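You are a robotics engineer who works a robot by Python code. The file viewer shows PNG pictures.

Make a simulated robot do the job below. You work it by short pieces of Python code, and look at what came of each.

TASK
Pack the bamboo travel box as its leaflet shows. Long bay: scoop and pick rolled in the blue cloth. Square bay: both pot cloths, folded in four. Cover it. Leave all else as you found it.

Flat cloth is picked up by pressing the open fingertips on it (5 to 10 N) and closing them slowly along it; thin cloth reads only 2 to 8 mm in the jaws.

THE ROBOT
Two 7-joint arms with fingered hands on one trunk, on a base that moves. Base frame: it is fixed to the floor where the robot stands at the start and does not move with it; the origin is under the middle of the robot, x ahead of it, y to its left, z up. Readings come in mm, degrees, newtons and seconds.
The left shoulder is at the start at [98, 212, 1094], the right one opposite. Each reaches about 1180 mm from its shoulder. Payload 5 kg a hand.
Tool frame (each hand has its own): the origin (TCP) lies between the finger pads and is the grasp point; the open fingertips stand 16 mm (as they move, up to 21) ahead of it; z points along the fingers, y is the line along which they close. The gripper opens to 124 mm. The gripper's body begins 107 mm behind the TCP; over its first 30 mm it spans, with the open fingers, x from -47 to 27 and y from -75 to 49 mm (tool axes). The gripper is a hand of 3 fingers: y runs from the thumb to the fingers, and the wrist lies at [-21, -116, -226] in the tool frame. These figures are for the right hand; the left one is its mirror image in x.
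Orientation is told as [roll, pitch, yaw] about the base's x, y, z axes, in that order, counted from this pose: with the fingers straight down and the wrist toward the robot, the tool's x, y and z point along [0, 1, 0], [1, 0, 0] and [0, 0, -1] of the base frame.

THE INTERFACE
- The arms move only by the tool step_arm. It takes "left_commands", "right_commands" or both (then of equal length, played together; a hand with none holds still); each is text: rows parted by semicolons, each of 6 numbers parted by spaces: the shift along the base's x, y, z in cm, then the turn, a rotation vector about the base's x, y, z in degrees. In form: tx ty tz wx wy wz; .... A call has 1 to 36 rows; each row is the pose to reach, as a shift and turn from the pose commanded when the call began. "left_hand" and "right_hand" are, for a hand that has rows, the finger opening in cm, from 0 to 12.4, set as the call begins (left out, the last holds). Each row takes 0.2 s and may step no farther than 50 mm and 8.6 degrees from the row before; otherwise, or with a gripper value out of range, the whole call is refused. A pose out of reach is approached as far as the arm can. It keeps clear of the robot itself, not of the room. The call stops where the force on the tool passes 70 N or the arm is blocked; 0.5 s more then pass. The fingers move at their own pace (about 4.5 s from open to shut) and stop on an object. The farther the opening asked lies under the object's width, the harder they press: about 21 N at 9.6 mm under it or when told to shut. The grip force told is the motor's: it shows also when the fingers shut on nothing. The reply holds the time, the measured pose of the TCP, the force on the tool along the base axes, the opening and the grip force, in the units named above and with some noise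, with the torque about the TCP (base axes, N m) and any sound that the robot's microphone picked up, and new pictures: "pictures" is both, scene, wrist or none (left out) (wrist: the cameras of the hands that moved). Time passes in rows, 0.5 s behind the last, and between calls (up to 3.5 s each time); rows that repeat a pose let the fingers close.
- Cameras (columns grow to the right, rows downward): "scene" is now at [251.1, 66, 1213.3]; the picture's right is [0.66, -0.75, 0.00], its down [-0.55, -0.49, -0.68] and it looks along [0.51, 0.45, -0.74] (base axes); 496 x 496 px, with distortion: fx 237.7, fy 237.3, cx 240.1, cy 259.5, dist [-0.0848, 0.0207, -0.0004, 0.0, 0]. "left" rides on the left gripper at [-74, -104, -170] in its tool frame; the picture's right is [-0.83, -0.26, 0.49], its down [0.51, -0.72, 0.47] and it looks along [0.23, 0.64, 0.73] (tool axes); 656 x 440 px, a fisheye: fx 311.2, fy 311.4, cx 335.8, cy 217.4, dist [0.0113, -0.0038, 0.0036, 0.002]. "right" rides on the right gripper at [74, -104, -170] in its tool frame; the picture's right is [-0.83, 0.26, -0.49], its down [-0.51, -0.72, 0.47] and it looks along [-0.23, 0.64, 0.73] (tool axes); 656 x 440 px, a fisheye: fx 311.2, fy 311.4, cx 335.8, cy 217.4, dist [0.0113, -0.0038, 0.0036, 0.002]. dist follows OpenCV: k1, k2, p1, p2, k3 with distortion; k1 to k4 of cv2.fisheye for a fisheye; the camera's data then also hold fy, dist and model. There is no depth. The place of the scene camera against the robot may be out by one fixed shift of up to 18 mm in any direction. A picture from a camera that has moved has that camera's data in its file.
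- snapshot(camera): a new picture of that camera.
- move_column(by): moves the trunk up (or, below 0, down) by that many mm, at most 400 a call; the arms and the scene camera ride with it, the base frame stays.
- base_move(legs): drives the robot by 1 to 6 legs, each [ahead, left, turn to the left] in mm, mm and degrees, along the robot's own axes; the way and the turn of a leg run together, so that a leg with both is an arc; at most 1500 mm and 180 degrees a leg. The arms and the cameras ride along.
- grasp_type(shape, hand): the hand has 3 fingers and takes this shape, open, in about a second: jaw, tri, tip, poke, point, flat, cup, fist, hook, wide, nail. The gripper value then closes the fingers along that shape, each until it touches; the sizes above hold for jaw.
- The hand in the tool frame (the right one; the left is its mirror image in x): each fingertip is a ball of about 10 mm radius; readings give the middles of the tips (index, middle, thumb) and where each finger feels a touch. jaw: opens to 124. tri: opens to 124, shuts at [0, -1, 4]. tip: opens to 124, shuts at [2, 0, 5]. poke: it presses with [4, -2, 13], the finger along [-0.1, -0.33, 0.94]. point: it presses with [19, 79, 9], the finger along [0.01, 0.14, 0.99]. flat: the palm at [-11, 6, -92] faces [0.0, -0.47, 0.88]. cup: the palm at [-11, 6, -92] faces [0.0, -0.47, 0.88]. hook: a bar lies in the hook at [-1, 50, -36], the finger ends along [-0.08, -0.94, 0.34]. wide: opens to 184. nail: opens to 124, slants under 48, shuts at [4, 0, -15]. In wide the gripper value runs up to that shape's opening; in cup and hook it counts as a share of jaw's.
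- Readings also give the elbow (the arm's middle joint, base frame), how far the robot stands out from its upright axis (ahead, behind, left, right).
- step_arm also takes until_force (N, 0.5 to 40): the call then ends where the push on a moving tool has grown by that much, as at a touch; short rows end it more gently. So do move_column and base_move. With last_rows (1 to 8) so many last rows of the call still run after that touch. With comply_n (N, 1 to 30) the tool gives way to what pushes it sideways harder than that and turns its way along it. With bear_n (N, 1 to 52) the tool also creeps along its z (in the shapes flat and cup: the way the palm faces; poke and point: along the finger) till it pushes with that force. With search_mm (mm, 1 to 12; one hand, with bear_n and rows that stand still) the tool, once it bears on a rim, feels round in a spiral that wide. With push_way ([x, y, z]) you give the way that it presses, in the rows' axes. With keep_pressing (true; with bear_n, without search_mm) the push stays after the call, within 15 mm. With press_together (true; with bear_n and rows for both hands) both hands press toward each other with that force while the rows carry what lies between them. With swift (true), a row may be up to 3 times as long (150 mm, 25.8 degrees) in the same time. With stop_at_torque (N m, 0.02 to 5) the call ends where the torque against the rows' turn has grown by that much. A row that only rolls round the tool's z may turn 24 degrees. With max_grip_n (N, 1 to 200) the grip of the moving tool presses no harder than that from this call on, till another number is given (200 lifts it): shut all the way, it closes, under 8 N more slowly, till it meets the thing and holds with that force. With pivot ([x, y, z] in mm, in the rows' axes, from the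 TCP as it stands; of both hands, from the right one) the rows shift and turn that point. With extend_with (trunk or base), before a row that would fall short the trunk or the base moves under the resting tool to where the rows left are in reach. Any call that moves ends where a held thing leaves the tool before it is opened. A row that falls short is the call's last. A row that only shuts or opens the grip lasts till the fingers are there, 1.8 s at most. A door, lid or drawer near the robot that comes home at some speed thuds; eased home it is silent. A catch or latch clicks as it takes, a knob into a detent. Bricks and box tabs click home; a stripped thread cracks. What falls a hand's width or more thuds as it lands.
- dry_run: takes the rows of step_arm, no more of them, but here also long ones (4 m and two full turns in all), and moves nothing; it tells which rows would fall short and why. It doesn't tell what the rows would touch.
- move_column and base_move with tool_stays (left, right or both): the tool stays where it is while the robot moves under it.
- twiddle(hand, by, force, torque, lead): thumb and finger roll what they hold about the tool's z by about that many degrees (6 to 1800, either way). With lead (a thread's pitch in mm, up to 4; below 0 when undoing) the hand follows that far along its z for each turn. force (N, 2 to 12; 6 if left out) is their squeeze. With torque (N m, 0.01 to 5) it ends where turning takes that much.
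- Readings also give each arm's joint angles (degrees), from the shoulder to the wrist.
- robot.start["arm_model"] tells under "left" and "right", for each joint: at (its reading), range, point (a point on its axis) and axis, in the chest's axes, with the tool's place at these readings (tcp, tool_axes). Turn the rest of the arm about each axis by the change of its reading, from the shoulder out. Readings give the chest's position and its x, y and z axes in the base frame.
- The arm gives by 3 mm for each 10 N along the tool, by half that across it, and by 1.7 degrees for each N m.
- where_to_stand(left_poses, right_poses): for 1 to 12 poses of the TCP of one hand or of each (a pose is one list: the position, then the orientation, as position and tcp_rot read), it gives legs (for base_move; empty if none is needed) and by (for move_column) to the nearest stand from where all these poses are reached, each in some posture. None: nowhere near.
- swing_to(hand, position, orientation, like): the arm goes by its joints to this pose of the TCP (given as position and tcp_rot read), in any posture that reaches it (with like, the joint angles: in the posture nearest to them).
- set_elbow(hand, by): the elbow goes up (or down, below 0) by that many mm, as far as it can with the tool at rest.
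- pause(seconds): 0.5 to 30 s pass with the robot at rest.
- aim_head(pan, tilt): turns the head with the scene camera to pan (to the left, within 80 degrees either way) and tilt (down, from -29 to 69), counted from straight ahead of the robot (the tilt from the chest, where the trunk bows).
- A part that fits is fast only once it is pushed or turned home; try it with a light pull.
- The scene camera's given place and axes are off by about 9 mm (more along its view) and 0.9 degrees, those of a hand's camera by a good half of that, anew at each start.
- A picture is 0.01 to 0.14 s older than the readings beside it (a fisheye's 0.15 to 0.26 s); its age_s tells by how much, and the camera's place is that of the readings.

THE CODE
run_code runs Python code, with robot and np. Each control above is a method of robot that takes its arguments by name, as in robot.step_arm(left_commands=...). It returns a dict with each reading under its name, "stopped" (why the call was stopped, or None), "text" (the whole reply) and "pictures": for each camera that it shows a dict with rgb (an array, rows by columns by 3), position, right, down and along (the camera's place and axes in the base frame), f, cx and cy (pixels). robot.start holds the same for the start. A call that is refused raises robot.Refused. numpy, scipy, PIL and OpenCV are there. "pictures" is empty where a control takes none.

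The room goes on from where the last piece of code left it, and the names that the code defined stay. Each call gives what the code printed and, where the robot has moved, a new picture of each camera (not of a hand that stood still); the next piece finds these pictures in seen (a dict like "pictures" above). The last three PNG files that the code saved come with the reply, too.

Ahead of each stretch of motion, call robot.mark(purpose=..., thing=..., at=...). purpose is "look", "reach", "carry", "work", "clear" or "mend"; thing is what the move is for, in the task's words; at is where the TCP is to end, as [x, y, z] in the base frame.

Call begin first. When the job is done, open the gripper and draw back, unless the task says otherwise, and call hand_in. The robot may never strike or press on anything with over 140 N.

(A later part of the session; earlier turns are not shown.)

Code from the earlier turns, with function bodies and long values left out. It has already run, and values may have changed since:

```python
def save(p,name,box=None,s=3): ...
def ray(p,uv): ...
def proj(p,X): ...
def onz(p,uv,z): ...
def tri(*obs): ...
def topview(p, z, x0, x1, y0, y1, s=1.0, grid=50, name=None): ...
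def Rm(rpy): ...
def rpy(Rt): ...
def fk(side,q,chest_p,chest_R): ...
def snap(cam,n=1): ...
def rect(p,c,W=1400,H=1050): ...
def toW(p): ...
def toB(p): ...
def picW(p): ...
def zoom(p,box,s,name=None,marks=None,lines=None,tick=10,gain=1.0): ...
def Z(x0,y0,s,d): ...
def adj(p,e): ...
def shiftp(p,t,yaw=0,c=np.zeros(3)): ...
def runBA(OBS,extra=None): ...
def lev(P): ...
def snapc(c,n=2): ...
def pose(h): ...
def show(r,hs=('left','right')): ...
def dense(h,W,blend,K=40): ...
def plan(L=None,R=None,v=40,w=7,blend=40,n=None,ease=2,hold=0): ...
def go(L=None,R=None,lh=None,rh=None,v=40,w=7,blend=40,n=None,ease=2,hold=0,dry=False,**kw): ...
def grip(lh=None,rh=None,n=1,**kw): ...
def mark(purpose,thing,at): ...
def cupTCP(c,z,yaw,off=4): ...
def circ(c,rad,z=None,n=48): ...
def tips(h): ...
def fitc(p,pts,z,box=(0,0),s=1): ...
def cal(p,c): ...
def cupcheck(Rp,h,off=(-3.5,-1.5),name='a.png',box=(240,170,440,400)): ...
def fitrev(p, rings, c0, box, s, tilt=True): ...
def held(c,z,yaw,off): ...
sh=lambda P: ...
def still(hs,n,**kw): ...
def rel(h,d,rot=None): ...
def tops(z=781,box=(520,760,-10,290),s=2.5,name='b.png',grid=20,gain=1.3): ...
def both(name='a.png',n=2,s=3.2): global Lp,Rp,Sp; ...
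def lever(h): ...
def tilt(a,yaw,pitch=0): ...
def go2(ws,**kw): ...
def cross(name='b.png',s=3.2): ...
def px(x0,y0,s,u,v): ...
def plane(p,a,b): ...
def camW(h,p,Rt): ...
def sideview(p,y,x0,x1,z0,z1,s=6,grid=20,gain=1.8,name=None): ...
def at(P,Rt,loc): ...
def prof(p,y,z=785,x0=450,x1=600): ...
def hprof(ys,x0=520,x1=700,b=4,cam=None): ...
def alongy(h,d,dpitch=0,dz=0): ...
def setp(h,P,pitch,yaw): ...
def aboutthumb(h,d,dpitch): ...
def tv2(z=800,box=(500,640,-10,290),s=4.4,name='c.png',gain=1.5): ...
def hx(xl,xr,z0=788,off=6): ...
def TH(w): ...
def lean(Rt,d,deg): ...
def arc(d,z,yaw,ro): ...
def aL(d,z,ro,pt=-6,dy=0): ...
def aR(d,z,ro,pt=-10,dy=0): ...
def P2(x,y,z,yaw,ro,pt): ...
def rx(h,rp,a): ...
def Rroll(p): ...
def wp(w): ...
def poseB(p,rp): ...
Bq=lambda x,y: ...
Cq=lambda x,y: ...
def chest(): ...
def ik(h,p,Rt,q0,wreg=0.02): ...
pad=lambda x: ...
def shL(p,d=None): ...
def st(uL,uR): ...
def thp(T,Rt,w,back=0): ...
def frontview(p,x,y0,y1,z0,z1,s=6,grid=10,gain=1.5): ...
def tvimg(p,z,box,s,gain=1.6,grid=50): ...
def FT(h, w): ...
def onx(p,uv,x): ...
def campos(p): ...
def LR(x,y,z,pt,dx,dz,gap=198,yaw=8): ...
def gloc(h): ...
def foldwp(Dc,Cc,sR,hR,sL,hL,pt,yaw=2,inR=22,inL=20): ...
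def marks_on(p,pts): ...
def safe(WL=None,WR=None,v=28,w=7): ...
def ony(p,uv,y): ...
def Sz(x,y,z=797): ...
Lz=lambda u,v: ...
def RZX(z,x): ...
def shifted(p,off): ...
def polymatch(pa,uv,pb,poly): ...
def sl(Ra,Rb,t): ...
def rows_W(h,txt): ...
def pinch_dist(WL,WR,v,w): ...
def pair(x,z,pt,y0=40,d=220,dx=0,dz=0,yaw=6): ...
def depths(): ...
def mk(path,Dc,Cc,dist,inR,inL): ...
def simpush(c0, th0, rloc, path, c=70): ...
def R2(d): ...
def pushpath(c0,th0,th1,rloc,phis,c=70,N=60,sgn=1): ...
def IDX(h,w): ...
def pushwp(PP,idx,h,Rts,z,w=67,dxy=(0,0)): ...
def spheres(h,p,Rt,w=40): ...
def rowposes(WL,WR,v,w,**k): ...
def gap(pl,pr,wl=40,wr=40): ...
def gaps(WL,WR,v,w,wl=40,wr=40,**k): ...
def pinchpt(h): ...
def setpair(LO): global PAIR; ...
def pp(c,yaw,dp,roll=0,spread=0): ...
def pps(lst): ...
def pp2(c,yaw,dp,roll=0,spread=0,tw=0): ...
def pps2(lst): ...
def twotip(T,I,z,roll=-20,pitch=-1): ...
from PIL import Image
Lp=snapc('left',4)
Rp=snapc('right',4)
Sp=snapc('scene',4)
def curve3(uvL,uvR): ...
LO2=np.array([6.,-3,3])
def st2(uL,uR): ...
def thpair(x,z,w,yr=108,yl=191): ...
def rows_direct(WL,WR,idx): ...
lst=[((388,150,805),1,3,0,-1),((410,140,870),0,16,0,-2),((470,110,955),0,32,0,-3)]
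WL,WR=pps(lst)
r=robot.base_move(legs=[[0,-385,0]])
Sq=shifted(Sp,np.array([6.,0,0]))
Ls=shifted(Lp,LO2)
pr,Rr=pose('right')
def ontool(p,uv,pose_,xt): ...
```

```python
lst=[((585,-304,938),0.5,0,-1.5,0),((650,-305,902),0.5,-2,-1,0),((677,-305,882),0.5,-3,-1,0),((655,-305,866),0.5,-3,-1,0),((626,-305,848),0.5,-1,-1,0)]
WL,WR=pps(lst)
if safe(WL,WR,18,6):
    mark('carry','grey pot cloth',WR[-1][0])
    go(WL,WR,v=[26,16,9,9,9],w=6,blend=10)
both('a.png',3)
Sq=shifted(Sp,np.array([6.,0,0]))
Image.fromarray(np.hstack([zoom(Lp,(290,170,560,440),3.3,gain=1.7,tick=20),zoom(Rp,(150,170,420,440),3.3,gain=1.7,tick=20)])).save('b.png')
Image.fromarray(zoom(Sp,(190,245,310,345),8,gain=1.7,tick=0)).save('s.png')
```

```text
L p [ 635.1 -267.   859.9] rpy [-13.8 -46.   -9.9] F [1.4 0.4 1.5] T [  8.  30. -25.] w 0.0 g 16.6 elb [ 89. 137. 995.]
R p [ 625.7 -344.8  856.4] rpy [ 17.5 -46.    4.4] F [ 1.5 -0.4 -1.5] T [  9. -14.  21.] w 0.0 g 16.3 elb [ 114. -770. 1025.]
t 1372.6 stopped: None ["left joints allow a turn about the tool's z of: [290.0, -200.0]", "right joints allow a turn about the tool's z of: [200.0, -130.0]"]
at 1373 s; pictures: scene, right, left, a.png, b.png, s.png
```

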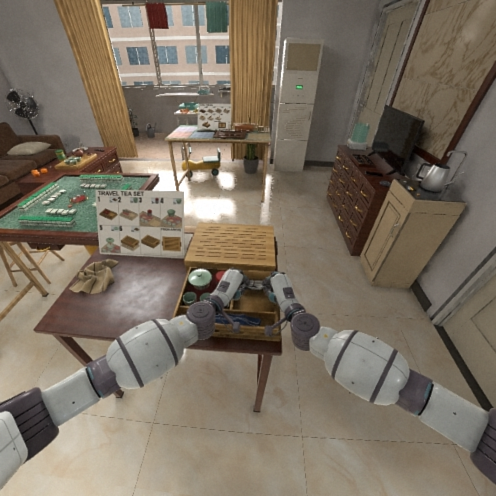

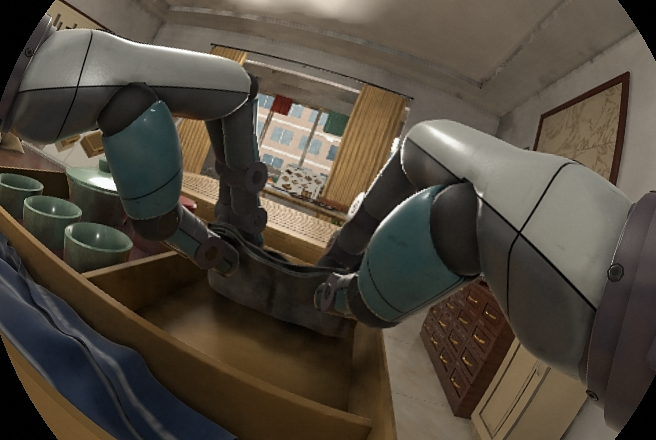

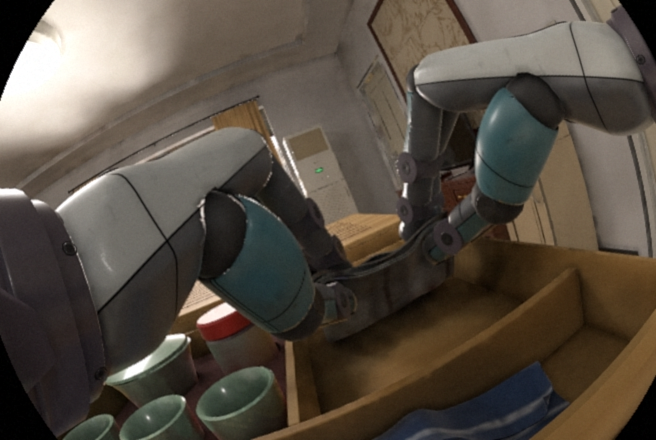

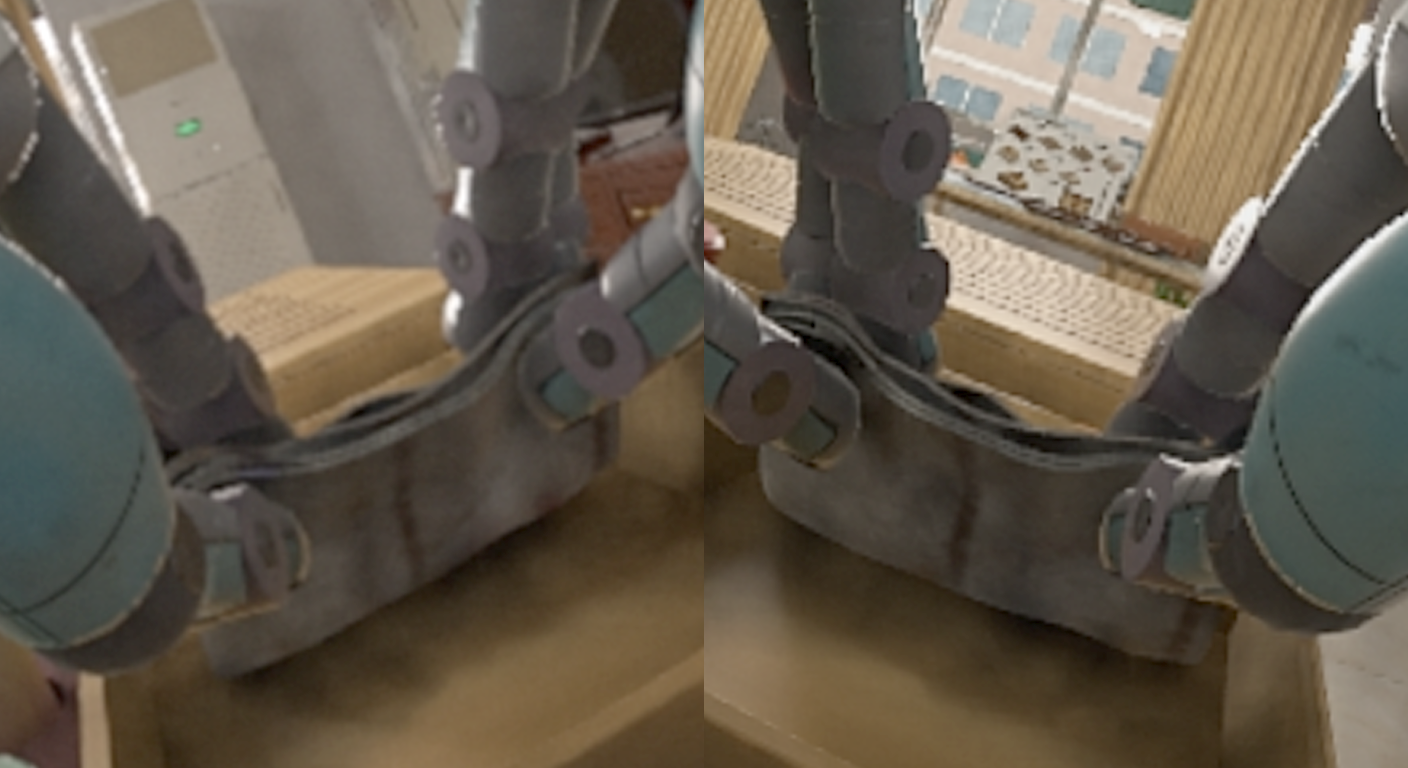

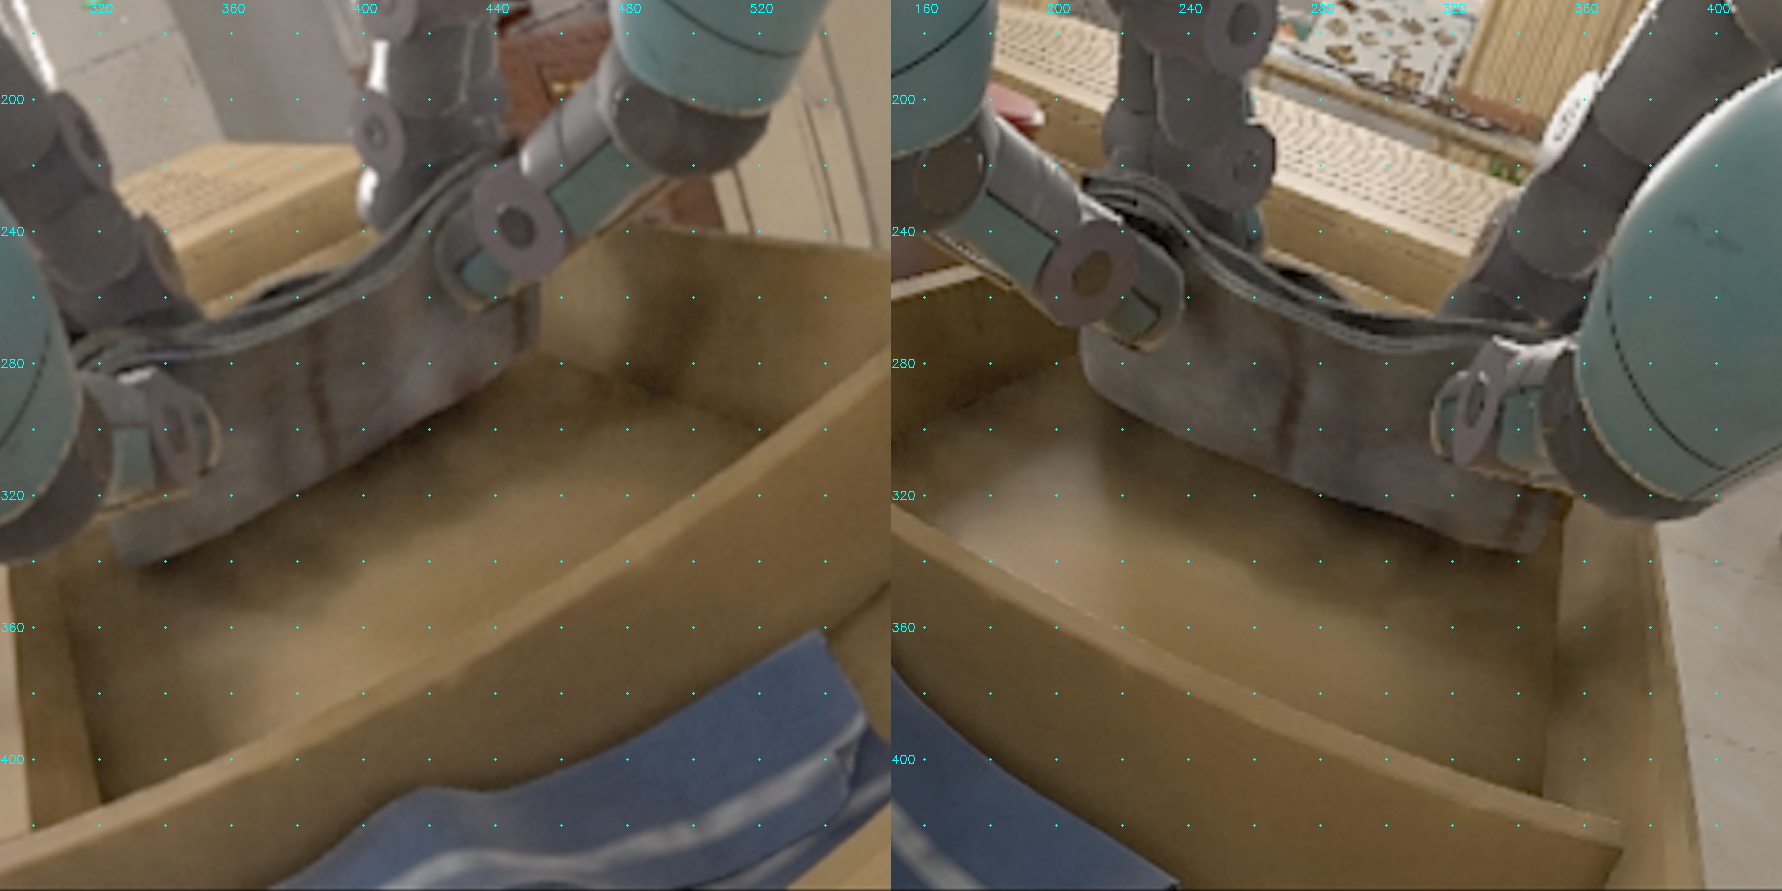

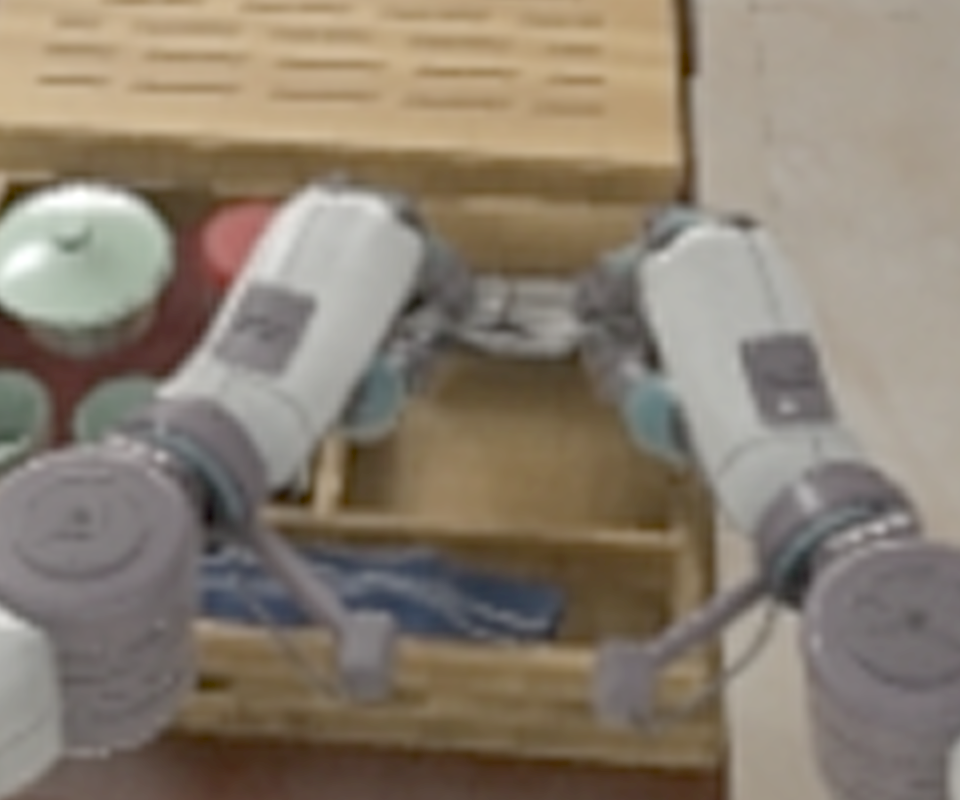

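```python
print(onz(Sq,(255,280),794))
WL,WR=pps([((612,-305,838),0.5,1,-1,0),((603,-305,829),0.5,2,-1,0)])
if safe(WL,WR,7,4):
    mark('carry','grey pot cloth',WR[-1][0])
    go(WL,WR,v=7,w=4,blend=4,ease=1)
    pl,Rl=pose('left'); pr,Rr=pose('right')
    mark('clear','grey pot cloth',pr+[-70,0,90])
    go([(pl+[3,0,5],Rl)],[(pr+[3,0,5],Rr)],lh=24,rh=24,n=4,hold=1)
    WL=[(pl+[-38,3,18],Rl),(pl+[-75,18,85],Rm([-10,-30,-12]))]; WR=[(pr+[-38,-3,18],Rr),(pr+[-75,-18,85],Rm([10,-30,12]))]
    if safe(WL,WR,12,6): go(WL,WR,v=[8,20],w=6,blend=8)
both('a.png',4)
Sq=shifted(Sp,np.array([6.,0,0]))
Image.fromarray(np.hstack([tvimg(shL(Lp),796,(510,740,-400,-210),3,gain=1.6,grid=20),tvimg(Rp,796,(510,740,-400,-210),3,gain=1.6,grid=20),tvimg(Sq,796,(510,740,-400,-210),3,gain=1.6,grid=20)])).save('b.png')
```

```text
[ 705.5 -305.   794. ]
L p [ 612.6 -267.5  841.1] rpy [-14.4 -42.7  -9.4] F [1.4 0.4 1.3] T [  7.  27. -24.] w 0.0 g 16.0 elb [  86.  148. 1000.]
R p [ 603.  -345.6  836.3] rpy [ 18.1 -43.3   3.6] F [ 1.3 -0.2 -1.3] T [  8. -11.  16.] w 0.0 g 16.0 elb [ 102. -774. 1021.]
t 1374.2 stopped: None ["left joints allow a turn about the tool's z of: [290.0, -200.0]", "right joints allow a turn about the tool's z of: [200.0, -130.0]"]
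L p [ 614.8 -267.3  845. ] rpy [-14.4 -42.6  -9.5] F [1.4 0.5 1.2] T [  7.  26. -26.] w 25.8 g 0.0 elb [  89.  150. 1003.]
R p [ 605.6 -345.3  840.2] rpy [ 18.  -43.2   3.6] F [ 1.6 -0.3 -1.5] T [ 11. -14.  21.] w 25.6 g 0.1 elb [ 105. -775. 1023.]
t 1375.9 stopped: None ["left joints allow a turn about the tool's z of: [290.0, -200.0]", "right joints allow a turn about the tool's z of: [200.0, -40.0]"]
L p [ 538.1 -249.7  925.8] rpy [ -9.5 -30.  -12.5] F [1.3 0.3 0.6] T [  2.  22. -18.] w 25.6 g 0.0 elb [ 120.  232. 1094.]
R p [ 528.  -363.6  921.4] rpy [  9.6 -30.1  12. ] F [ 1.  -0.  -1.1] T [ 6. -2. 11.] w 25.6 g 0.1 elb [ 131. -853. 1119.]
t 1378.8 stopped: None ["left joints allow a turn about the tool's z of: [310.0, -130.0]", "right joints allow a turn about the tool's z of: [130.0, -310.0]"]
at 1379 s; pictures: scene, right, left, a.png, b.png
```

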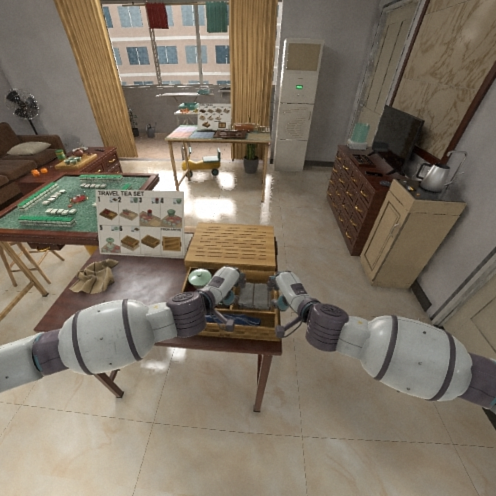

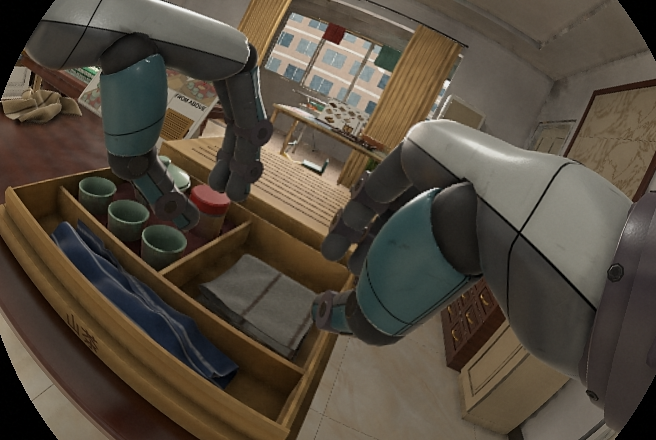

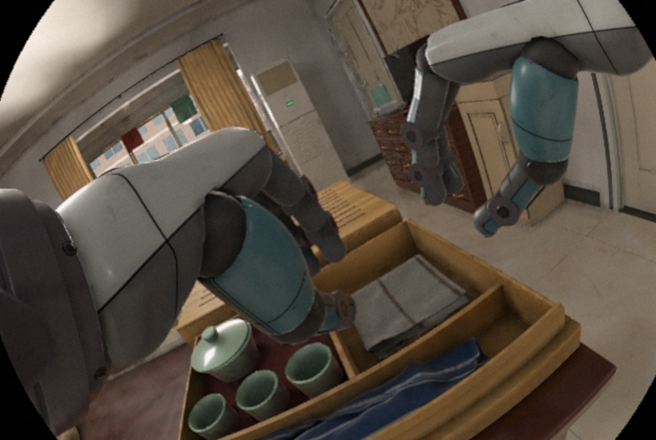

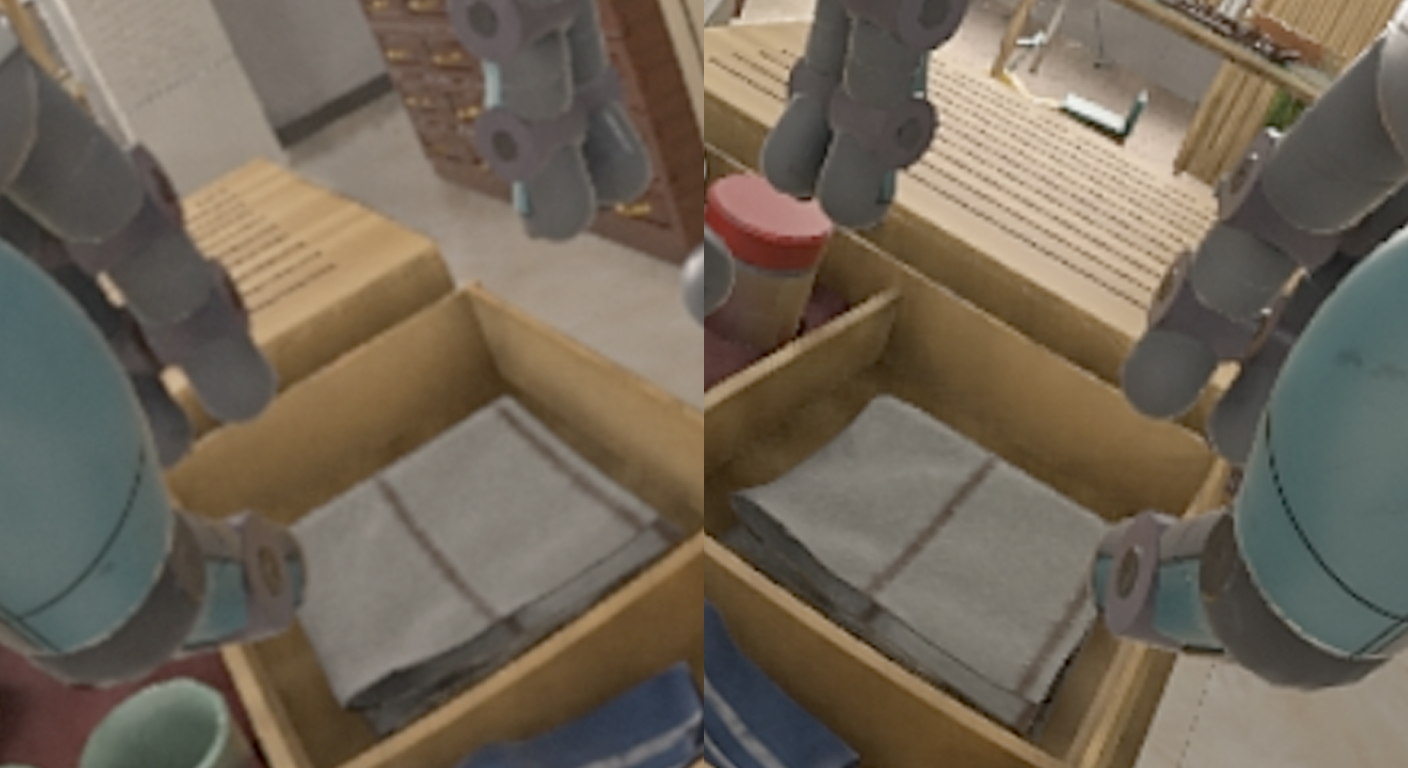

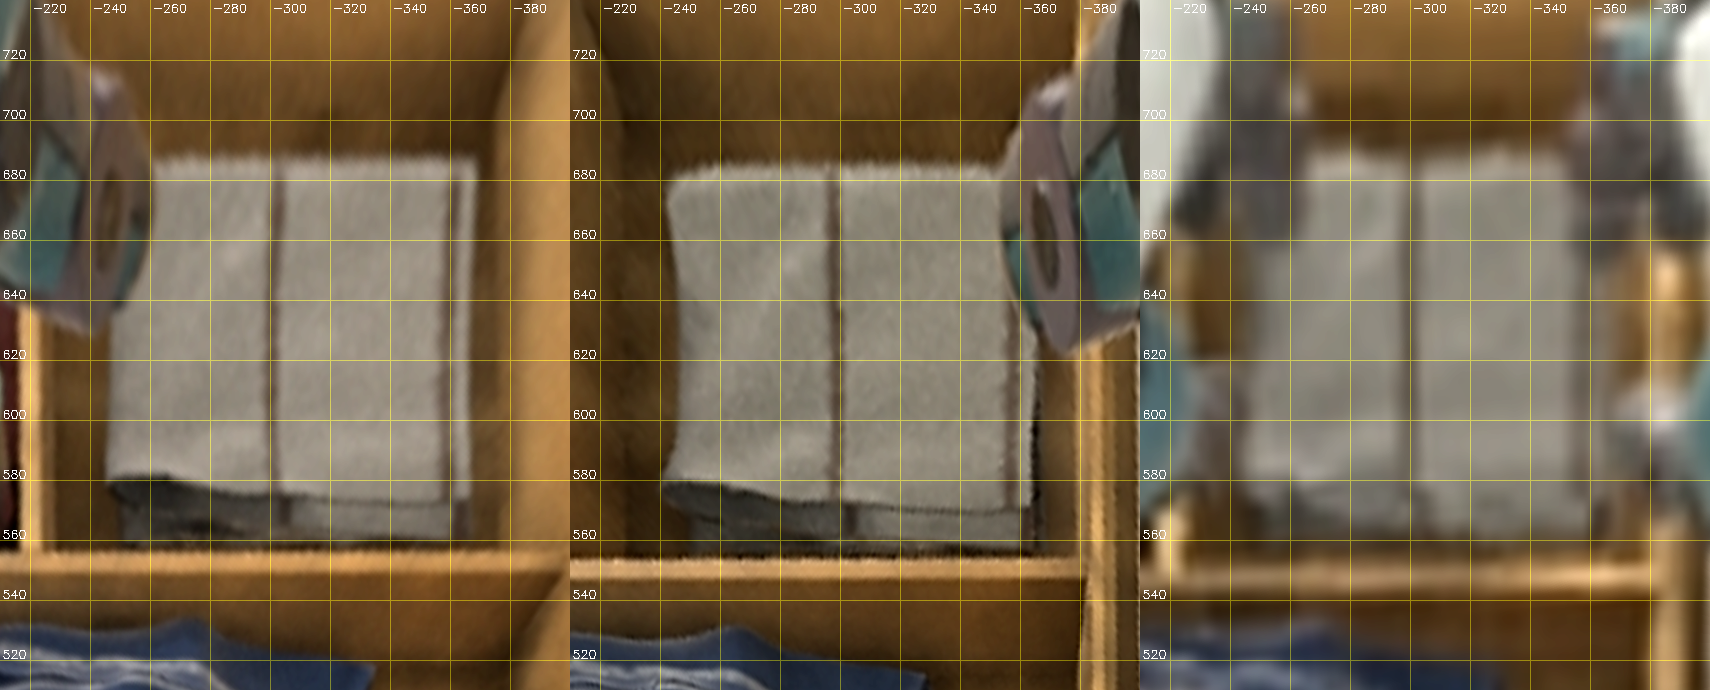

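```python
mark('reach','beige pot cloth',(538,295,926))
r=robot.base_move(legs=[[0,545,0]]); show(r)
print(toW(np.r_[r['robot x, y, heading'][:2],0]),r['robot x, y, heading'])
both('a.png',5)
Sq=shifted(Sp,np.array([6.,0,0]))
Image.fromarray(np.hstack([zoom(Lp,(60,150,460,440),2.2,gain=1.5,tick=20),zoom(Rp,(60,90,330,290),3.19,gain=1.5,tick=20)[:638]])).save('b.png')
Image.fromarray(zoom(Sp,(170,250,260,330),10,gain=1.5,tick=10)).save('s.png')
```

```text
L p [534.2 304.9 926.4] rpy [ -9.6 -30.  -12.4] F [1.1 0.2 0.8] T [  4.  22. -15.] w 25.6 g 0.1 elb [ 116.  786. 1094.]
R p [524.3 190.6 921.7] rpy [  9.6 -30.1  12. ] F [ 1.   0.2 -0.9] T [ 2. -1.  7.] w 25.6 g 0.1 elb [ 127. -298. 1119.]
t 1384.1 stopped: None []
[-114.   250.5    0. ] [846.9, 1400.3, -78.2]
at 1384 s; pictures: scene, right, left, a.png, b.png, s.png
```

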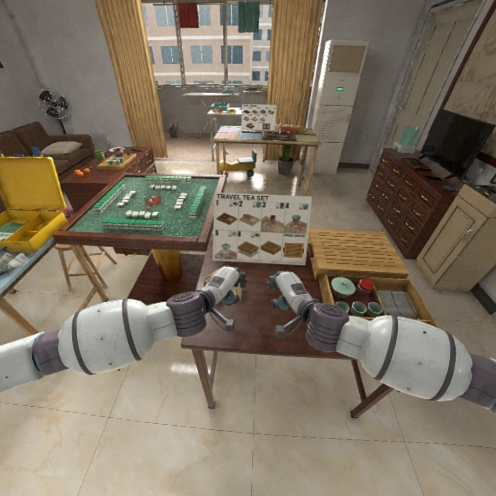

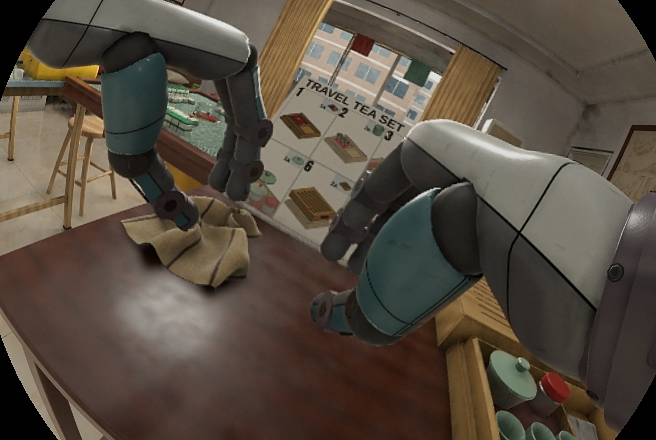

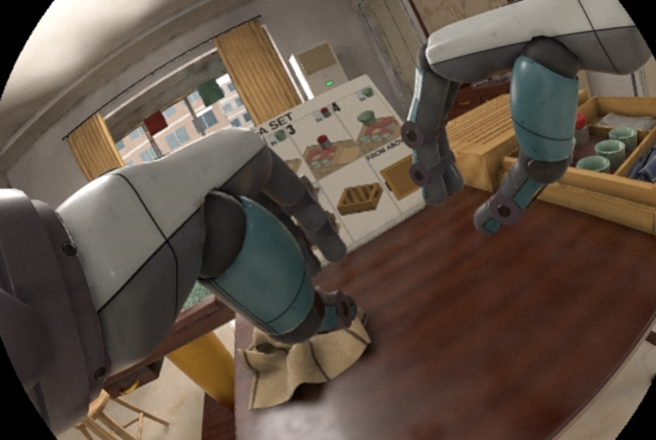

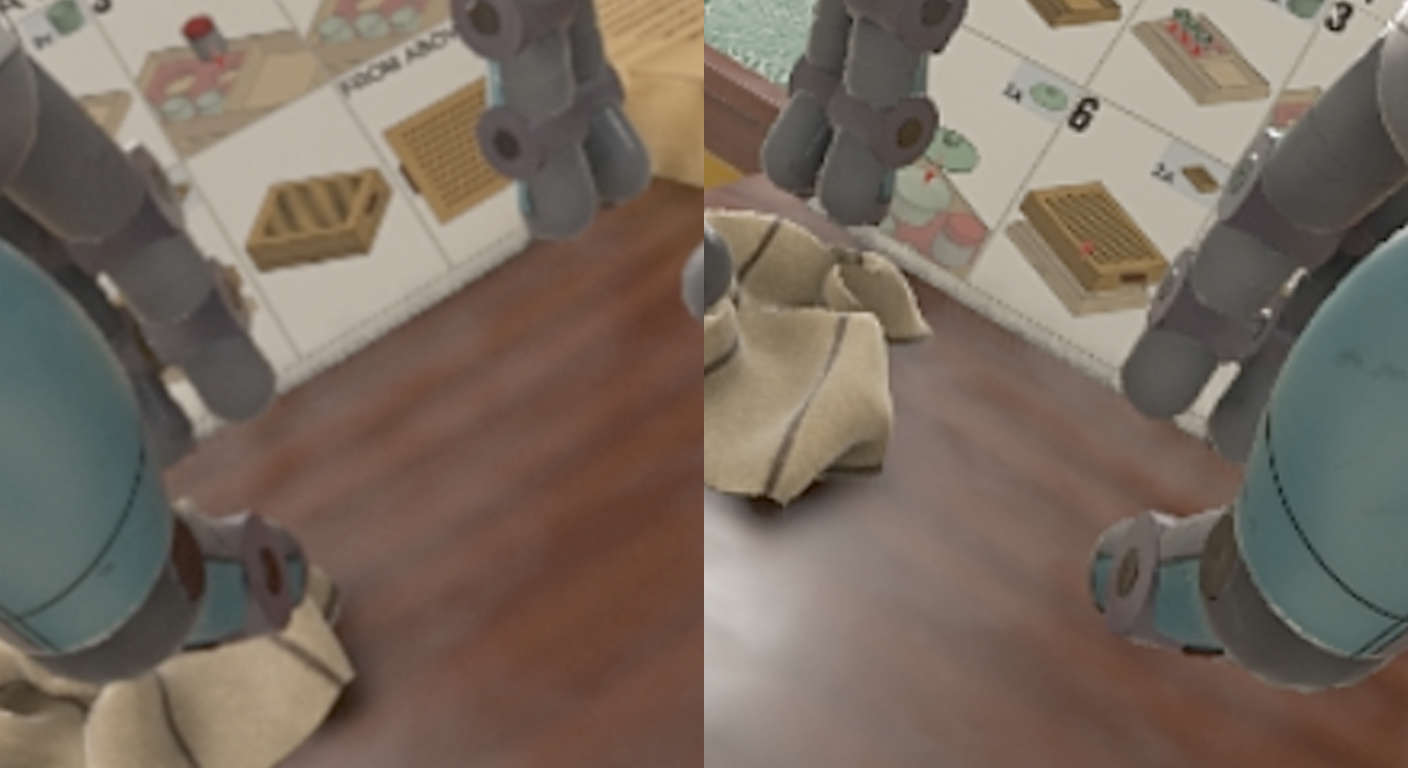

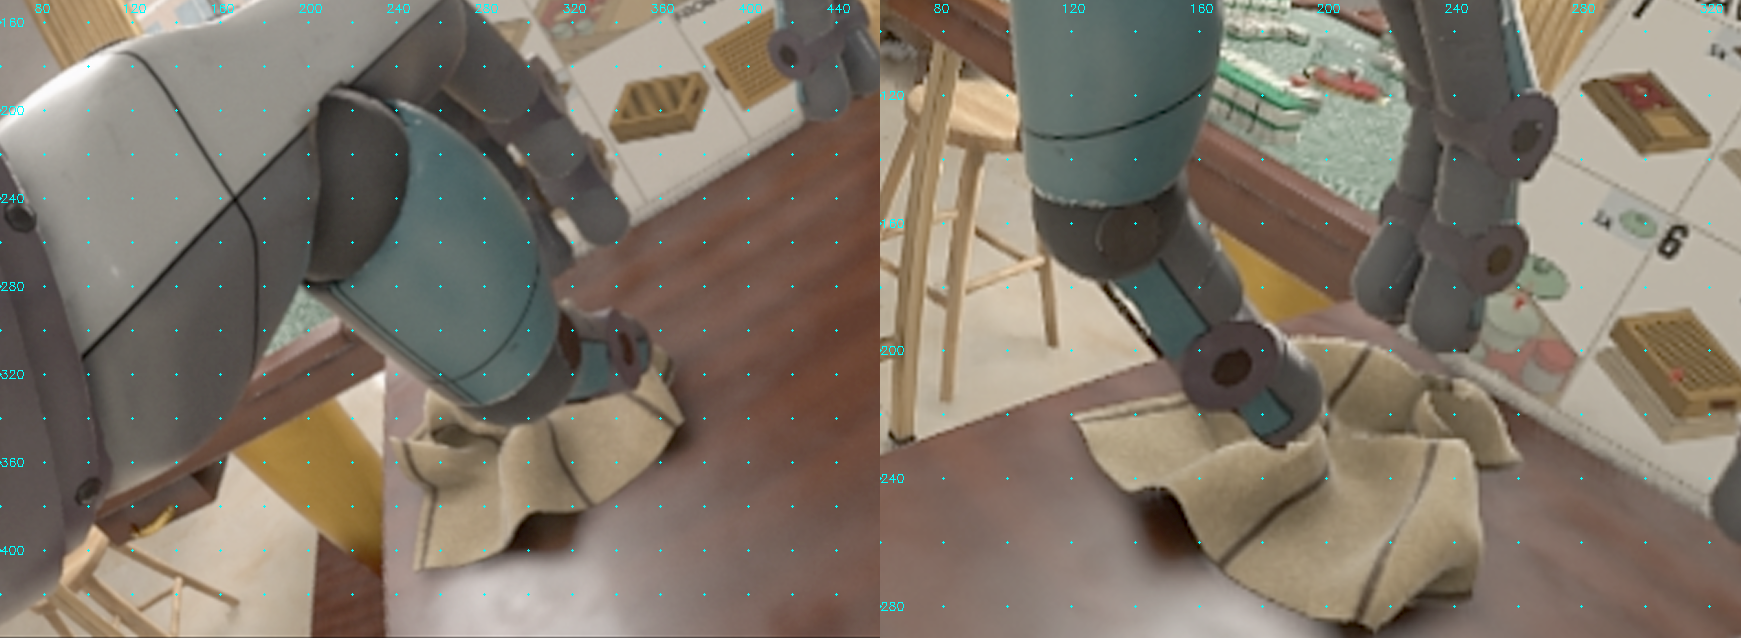

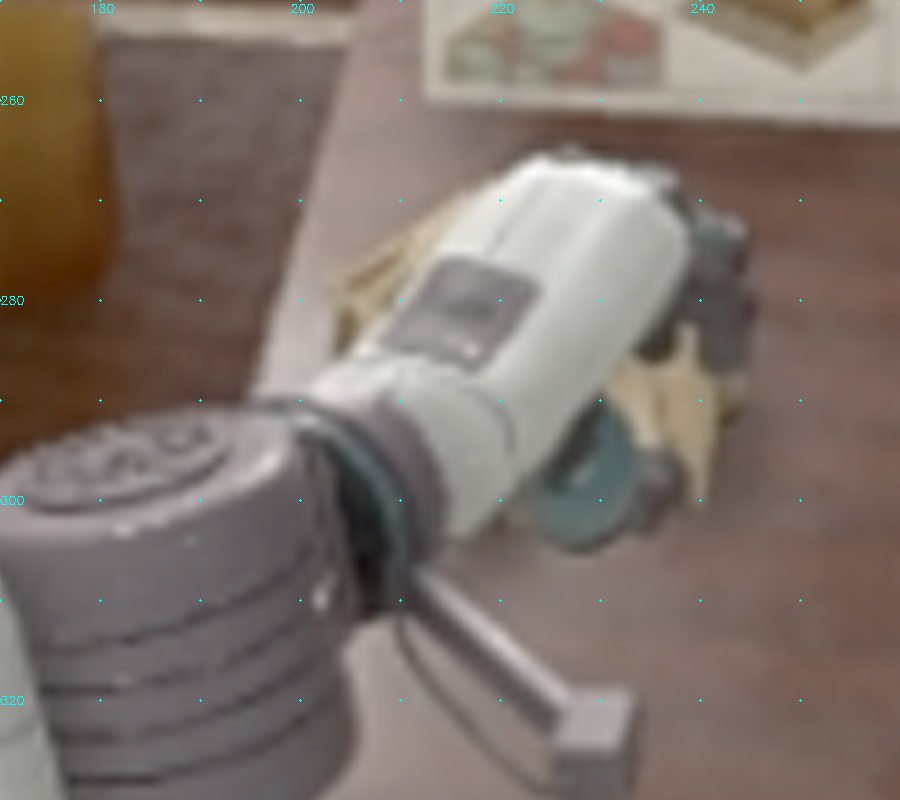

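```python
pts=[st(a,b) for a,b in [((248,409),(120,221)),((285,401),(137,243)),((303,384),(149,243)),((326,381),(166,268)),((352,363),(186,281)),((370,341),(213,287)),((366,321),(246,276))]]
for p_ in pts: print(p_)
Xs=np.array([p_[0] for p_ in pts]); print(np.linalg.norm(np.diff(Xs,axis=0),axis=1))
Image.fromarray(np.hstack([zoom(Lp,(230,290,390,420),5.5,gain=1.5,tick=10),zoom(Rp,(110,180,270,310),5.5,gain=1.5,tick=10)])).save('b.png')
Image.fromarray(np.hstack([tvimg(shL(Lp),783,(540,820,250,510),3,gain=1.5,grid=20),tvimg(Rp,783,(540,820,250,510),3,gain=1.5,grid=20)])).save('s.png')
```

```text
(array([580. , 456.4, 793.1]), array([0.7, 0.7]))
(array([570.5, 410.8, 791.2]), array([0.1, 0.1]))
(array([550.9, 375.3, 821.5]), array([0.2, 0.2]))
(array([575.5, 362.8, 785. ]), array([0.8, 0.8]))
(array([570.1, 328.3, 794.4]), array([1.8, 1.8]))
(array([584. , 301.2, 796.9]), array([1.1, 1.1]))
(array([649.8, 292.3, 777.6]), array([5., 5.]))
[46.6 50.6 45.8 36.2 30.6 69.1]
at 1384 s; pictures: b.png, s.png
```

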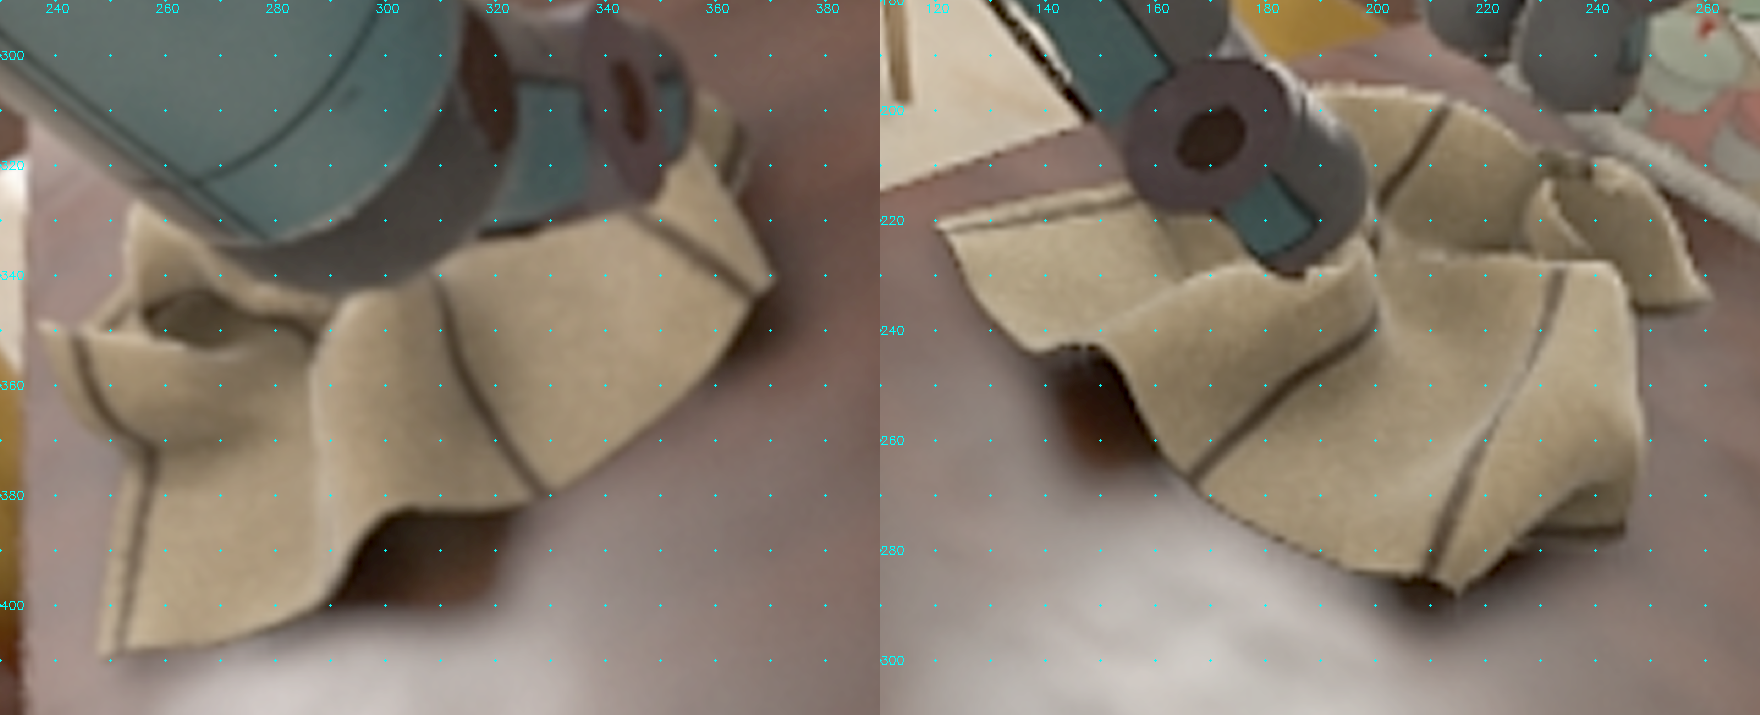

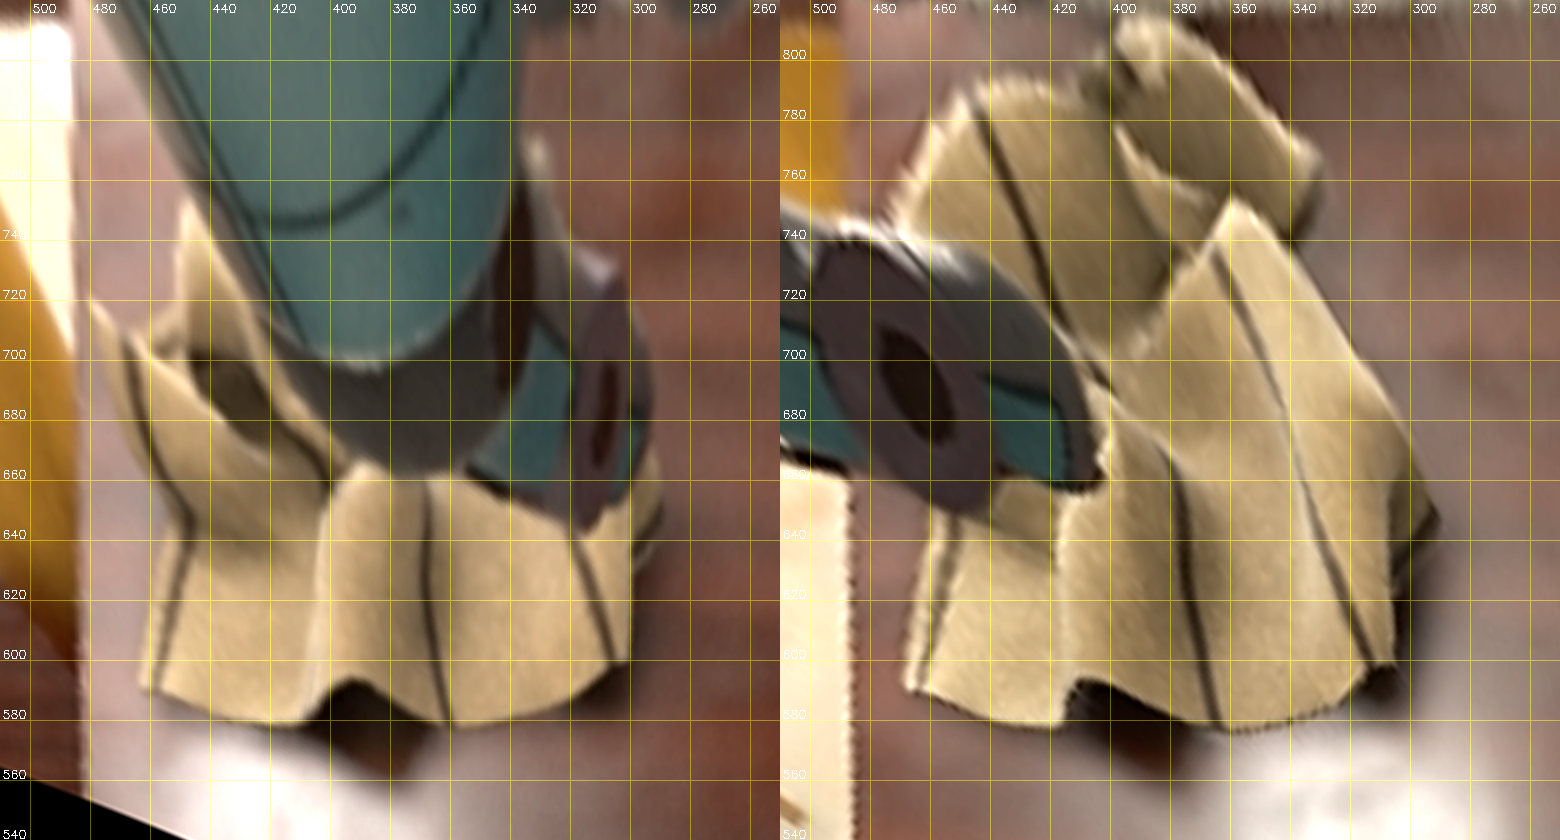

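```python
WL=[[600,410,880,-3,-10,-10],[634,439,840,0,-1,-8],[634,439,815,0,-1,-8]]
print(min(g[0] for g in gaps(WL,[pose('right')]*3,26,7,10,26)))
if safe(WL,None,26,7):
    mark('reach','beige pot cloth',(634,439,801))
    go(WL,None,v=[28,22,12],w=7,lh=4,blend=20)
    go([[634,439,794,0,-1,-8]],None,v=3,until_force=2.5)
    print(tips('left'))
both('a.png',3)
Image.fromarray(np.hstack([zoom(Lp,(230,200,470,440),3.6,gain=1.5,tick=0),zoom(Rp,(90,130,290,330),4.32,gain=1.5,tick=0)[:864]])).save('b.png')
```

```text
58
L p [634.2 438.7 814.8] rpy [-0.  -1.1 -8.1] F [0.8 0.1 0.1] T [-1. 15. -2.] w 4.2 g 0.0 elb [ 201.  762. 1156.]
t 1386.9 stopped: None ["left joints allow a turn about the tool's z of: [180.0, -150.0]"]
L p [634.5 438.6 802.3] rpy [-0.  -1.1 -8.1] F [0.8 0.1 0.2] T [-3. 15. -4.] w 4.3 g 0.0 elb [ 200.  758. 1149.]
t 1388.9 stopped: stopped in row 7 (left hand): the force on the tool changed by as much as was asked; the commanded pose now lies on the row's line, as far along as the tool got ["left joints allow a turn about the tool's z of: [180.0, -160.0]", "stopped in row 7 (left hand): the force on the tool changed by as much as was asked; the commanded pose now lies on the row's line, as far along as the tool got"]
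[[645.2 427.8 797.2]
 [649.2 452.3 796.9]
 [621.4 440.1 798.5]]
at 1389 s; pictures: scene, left, a.png, b.png
```

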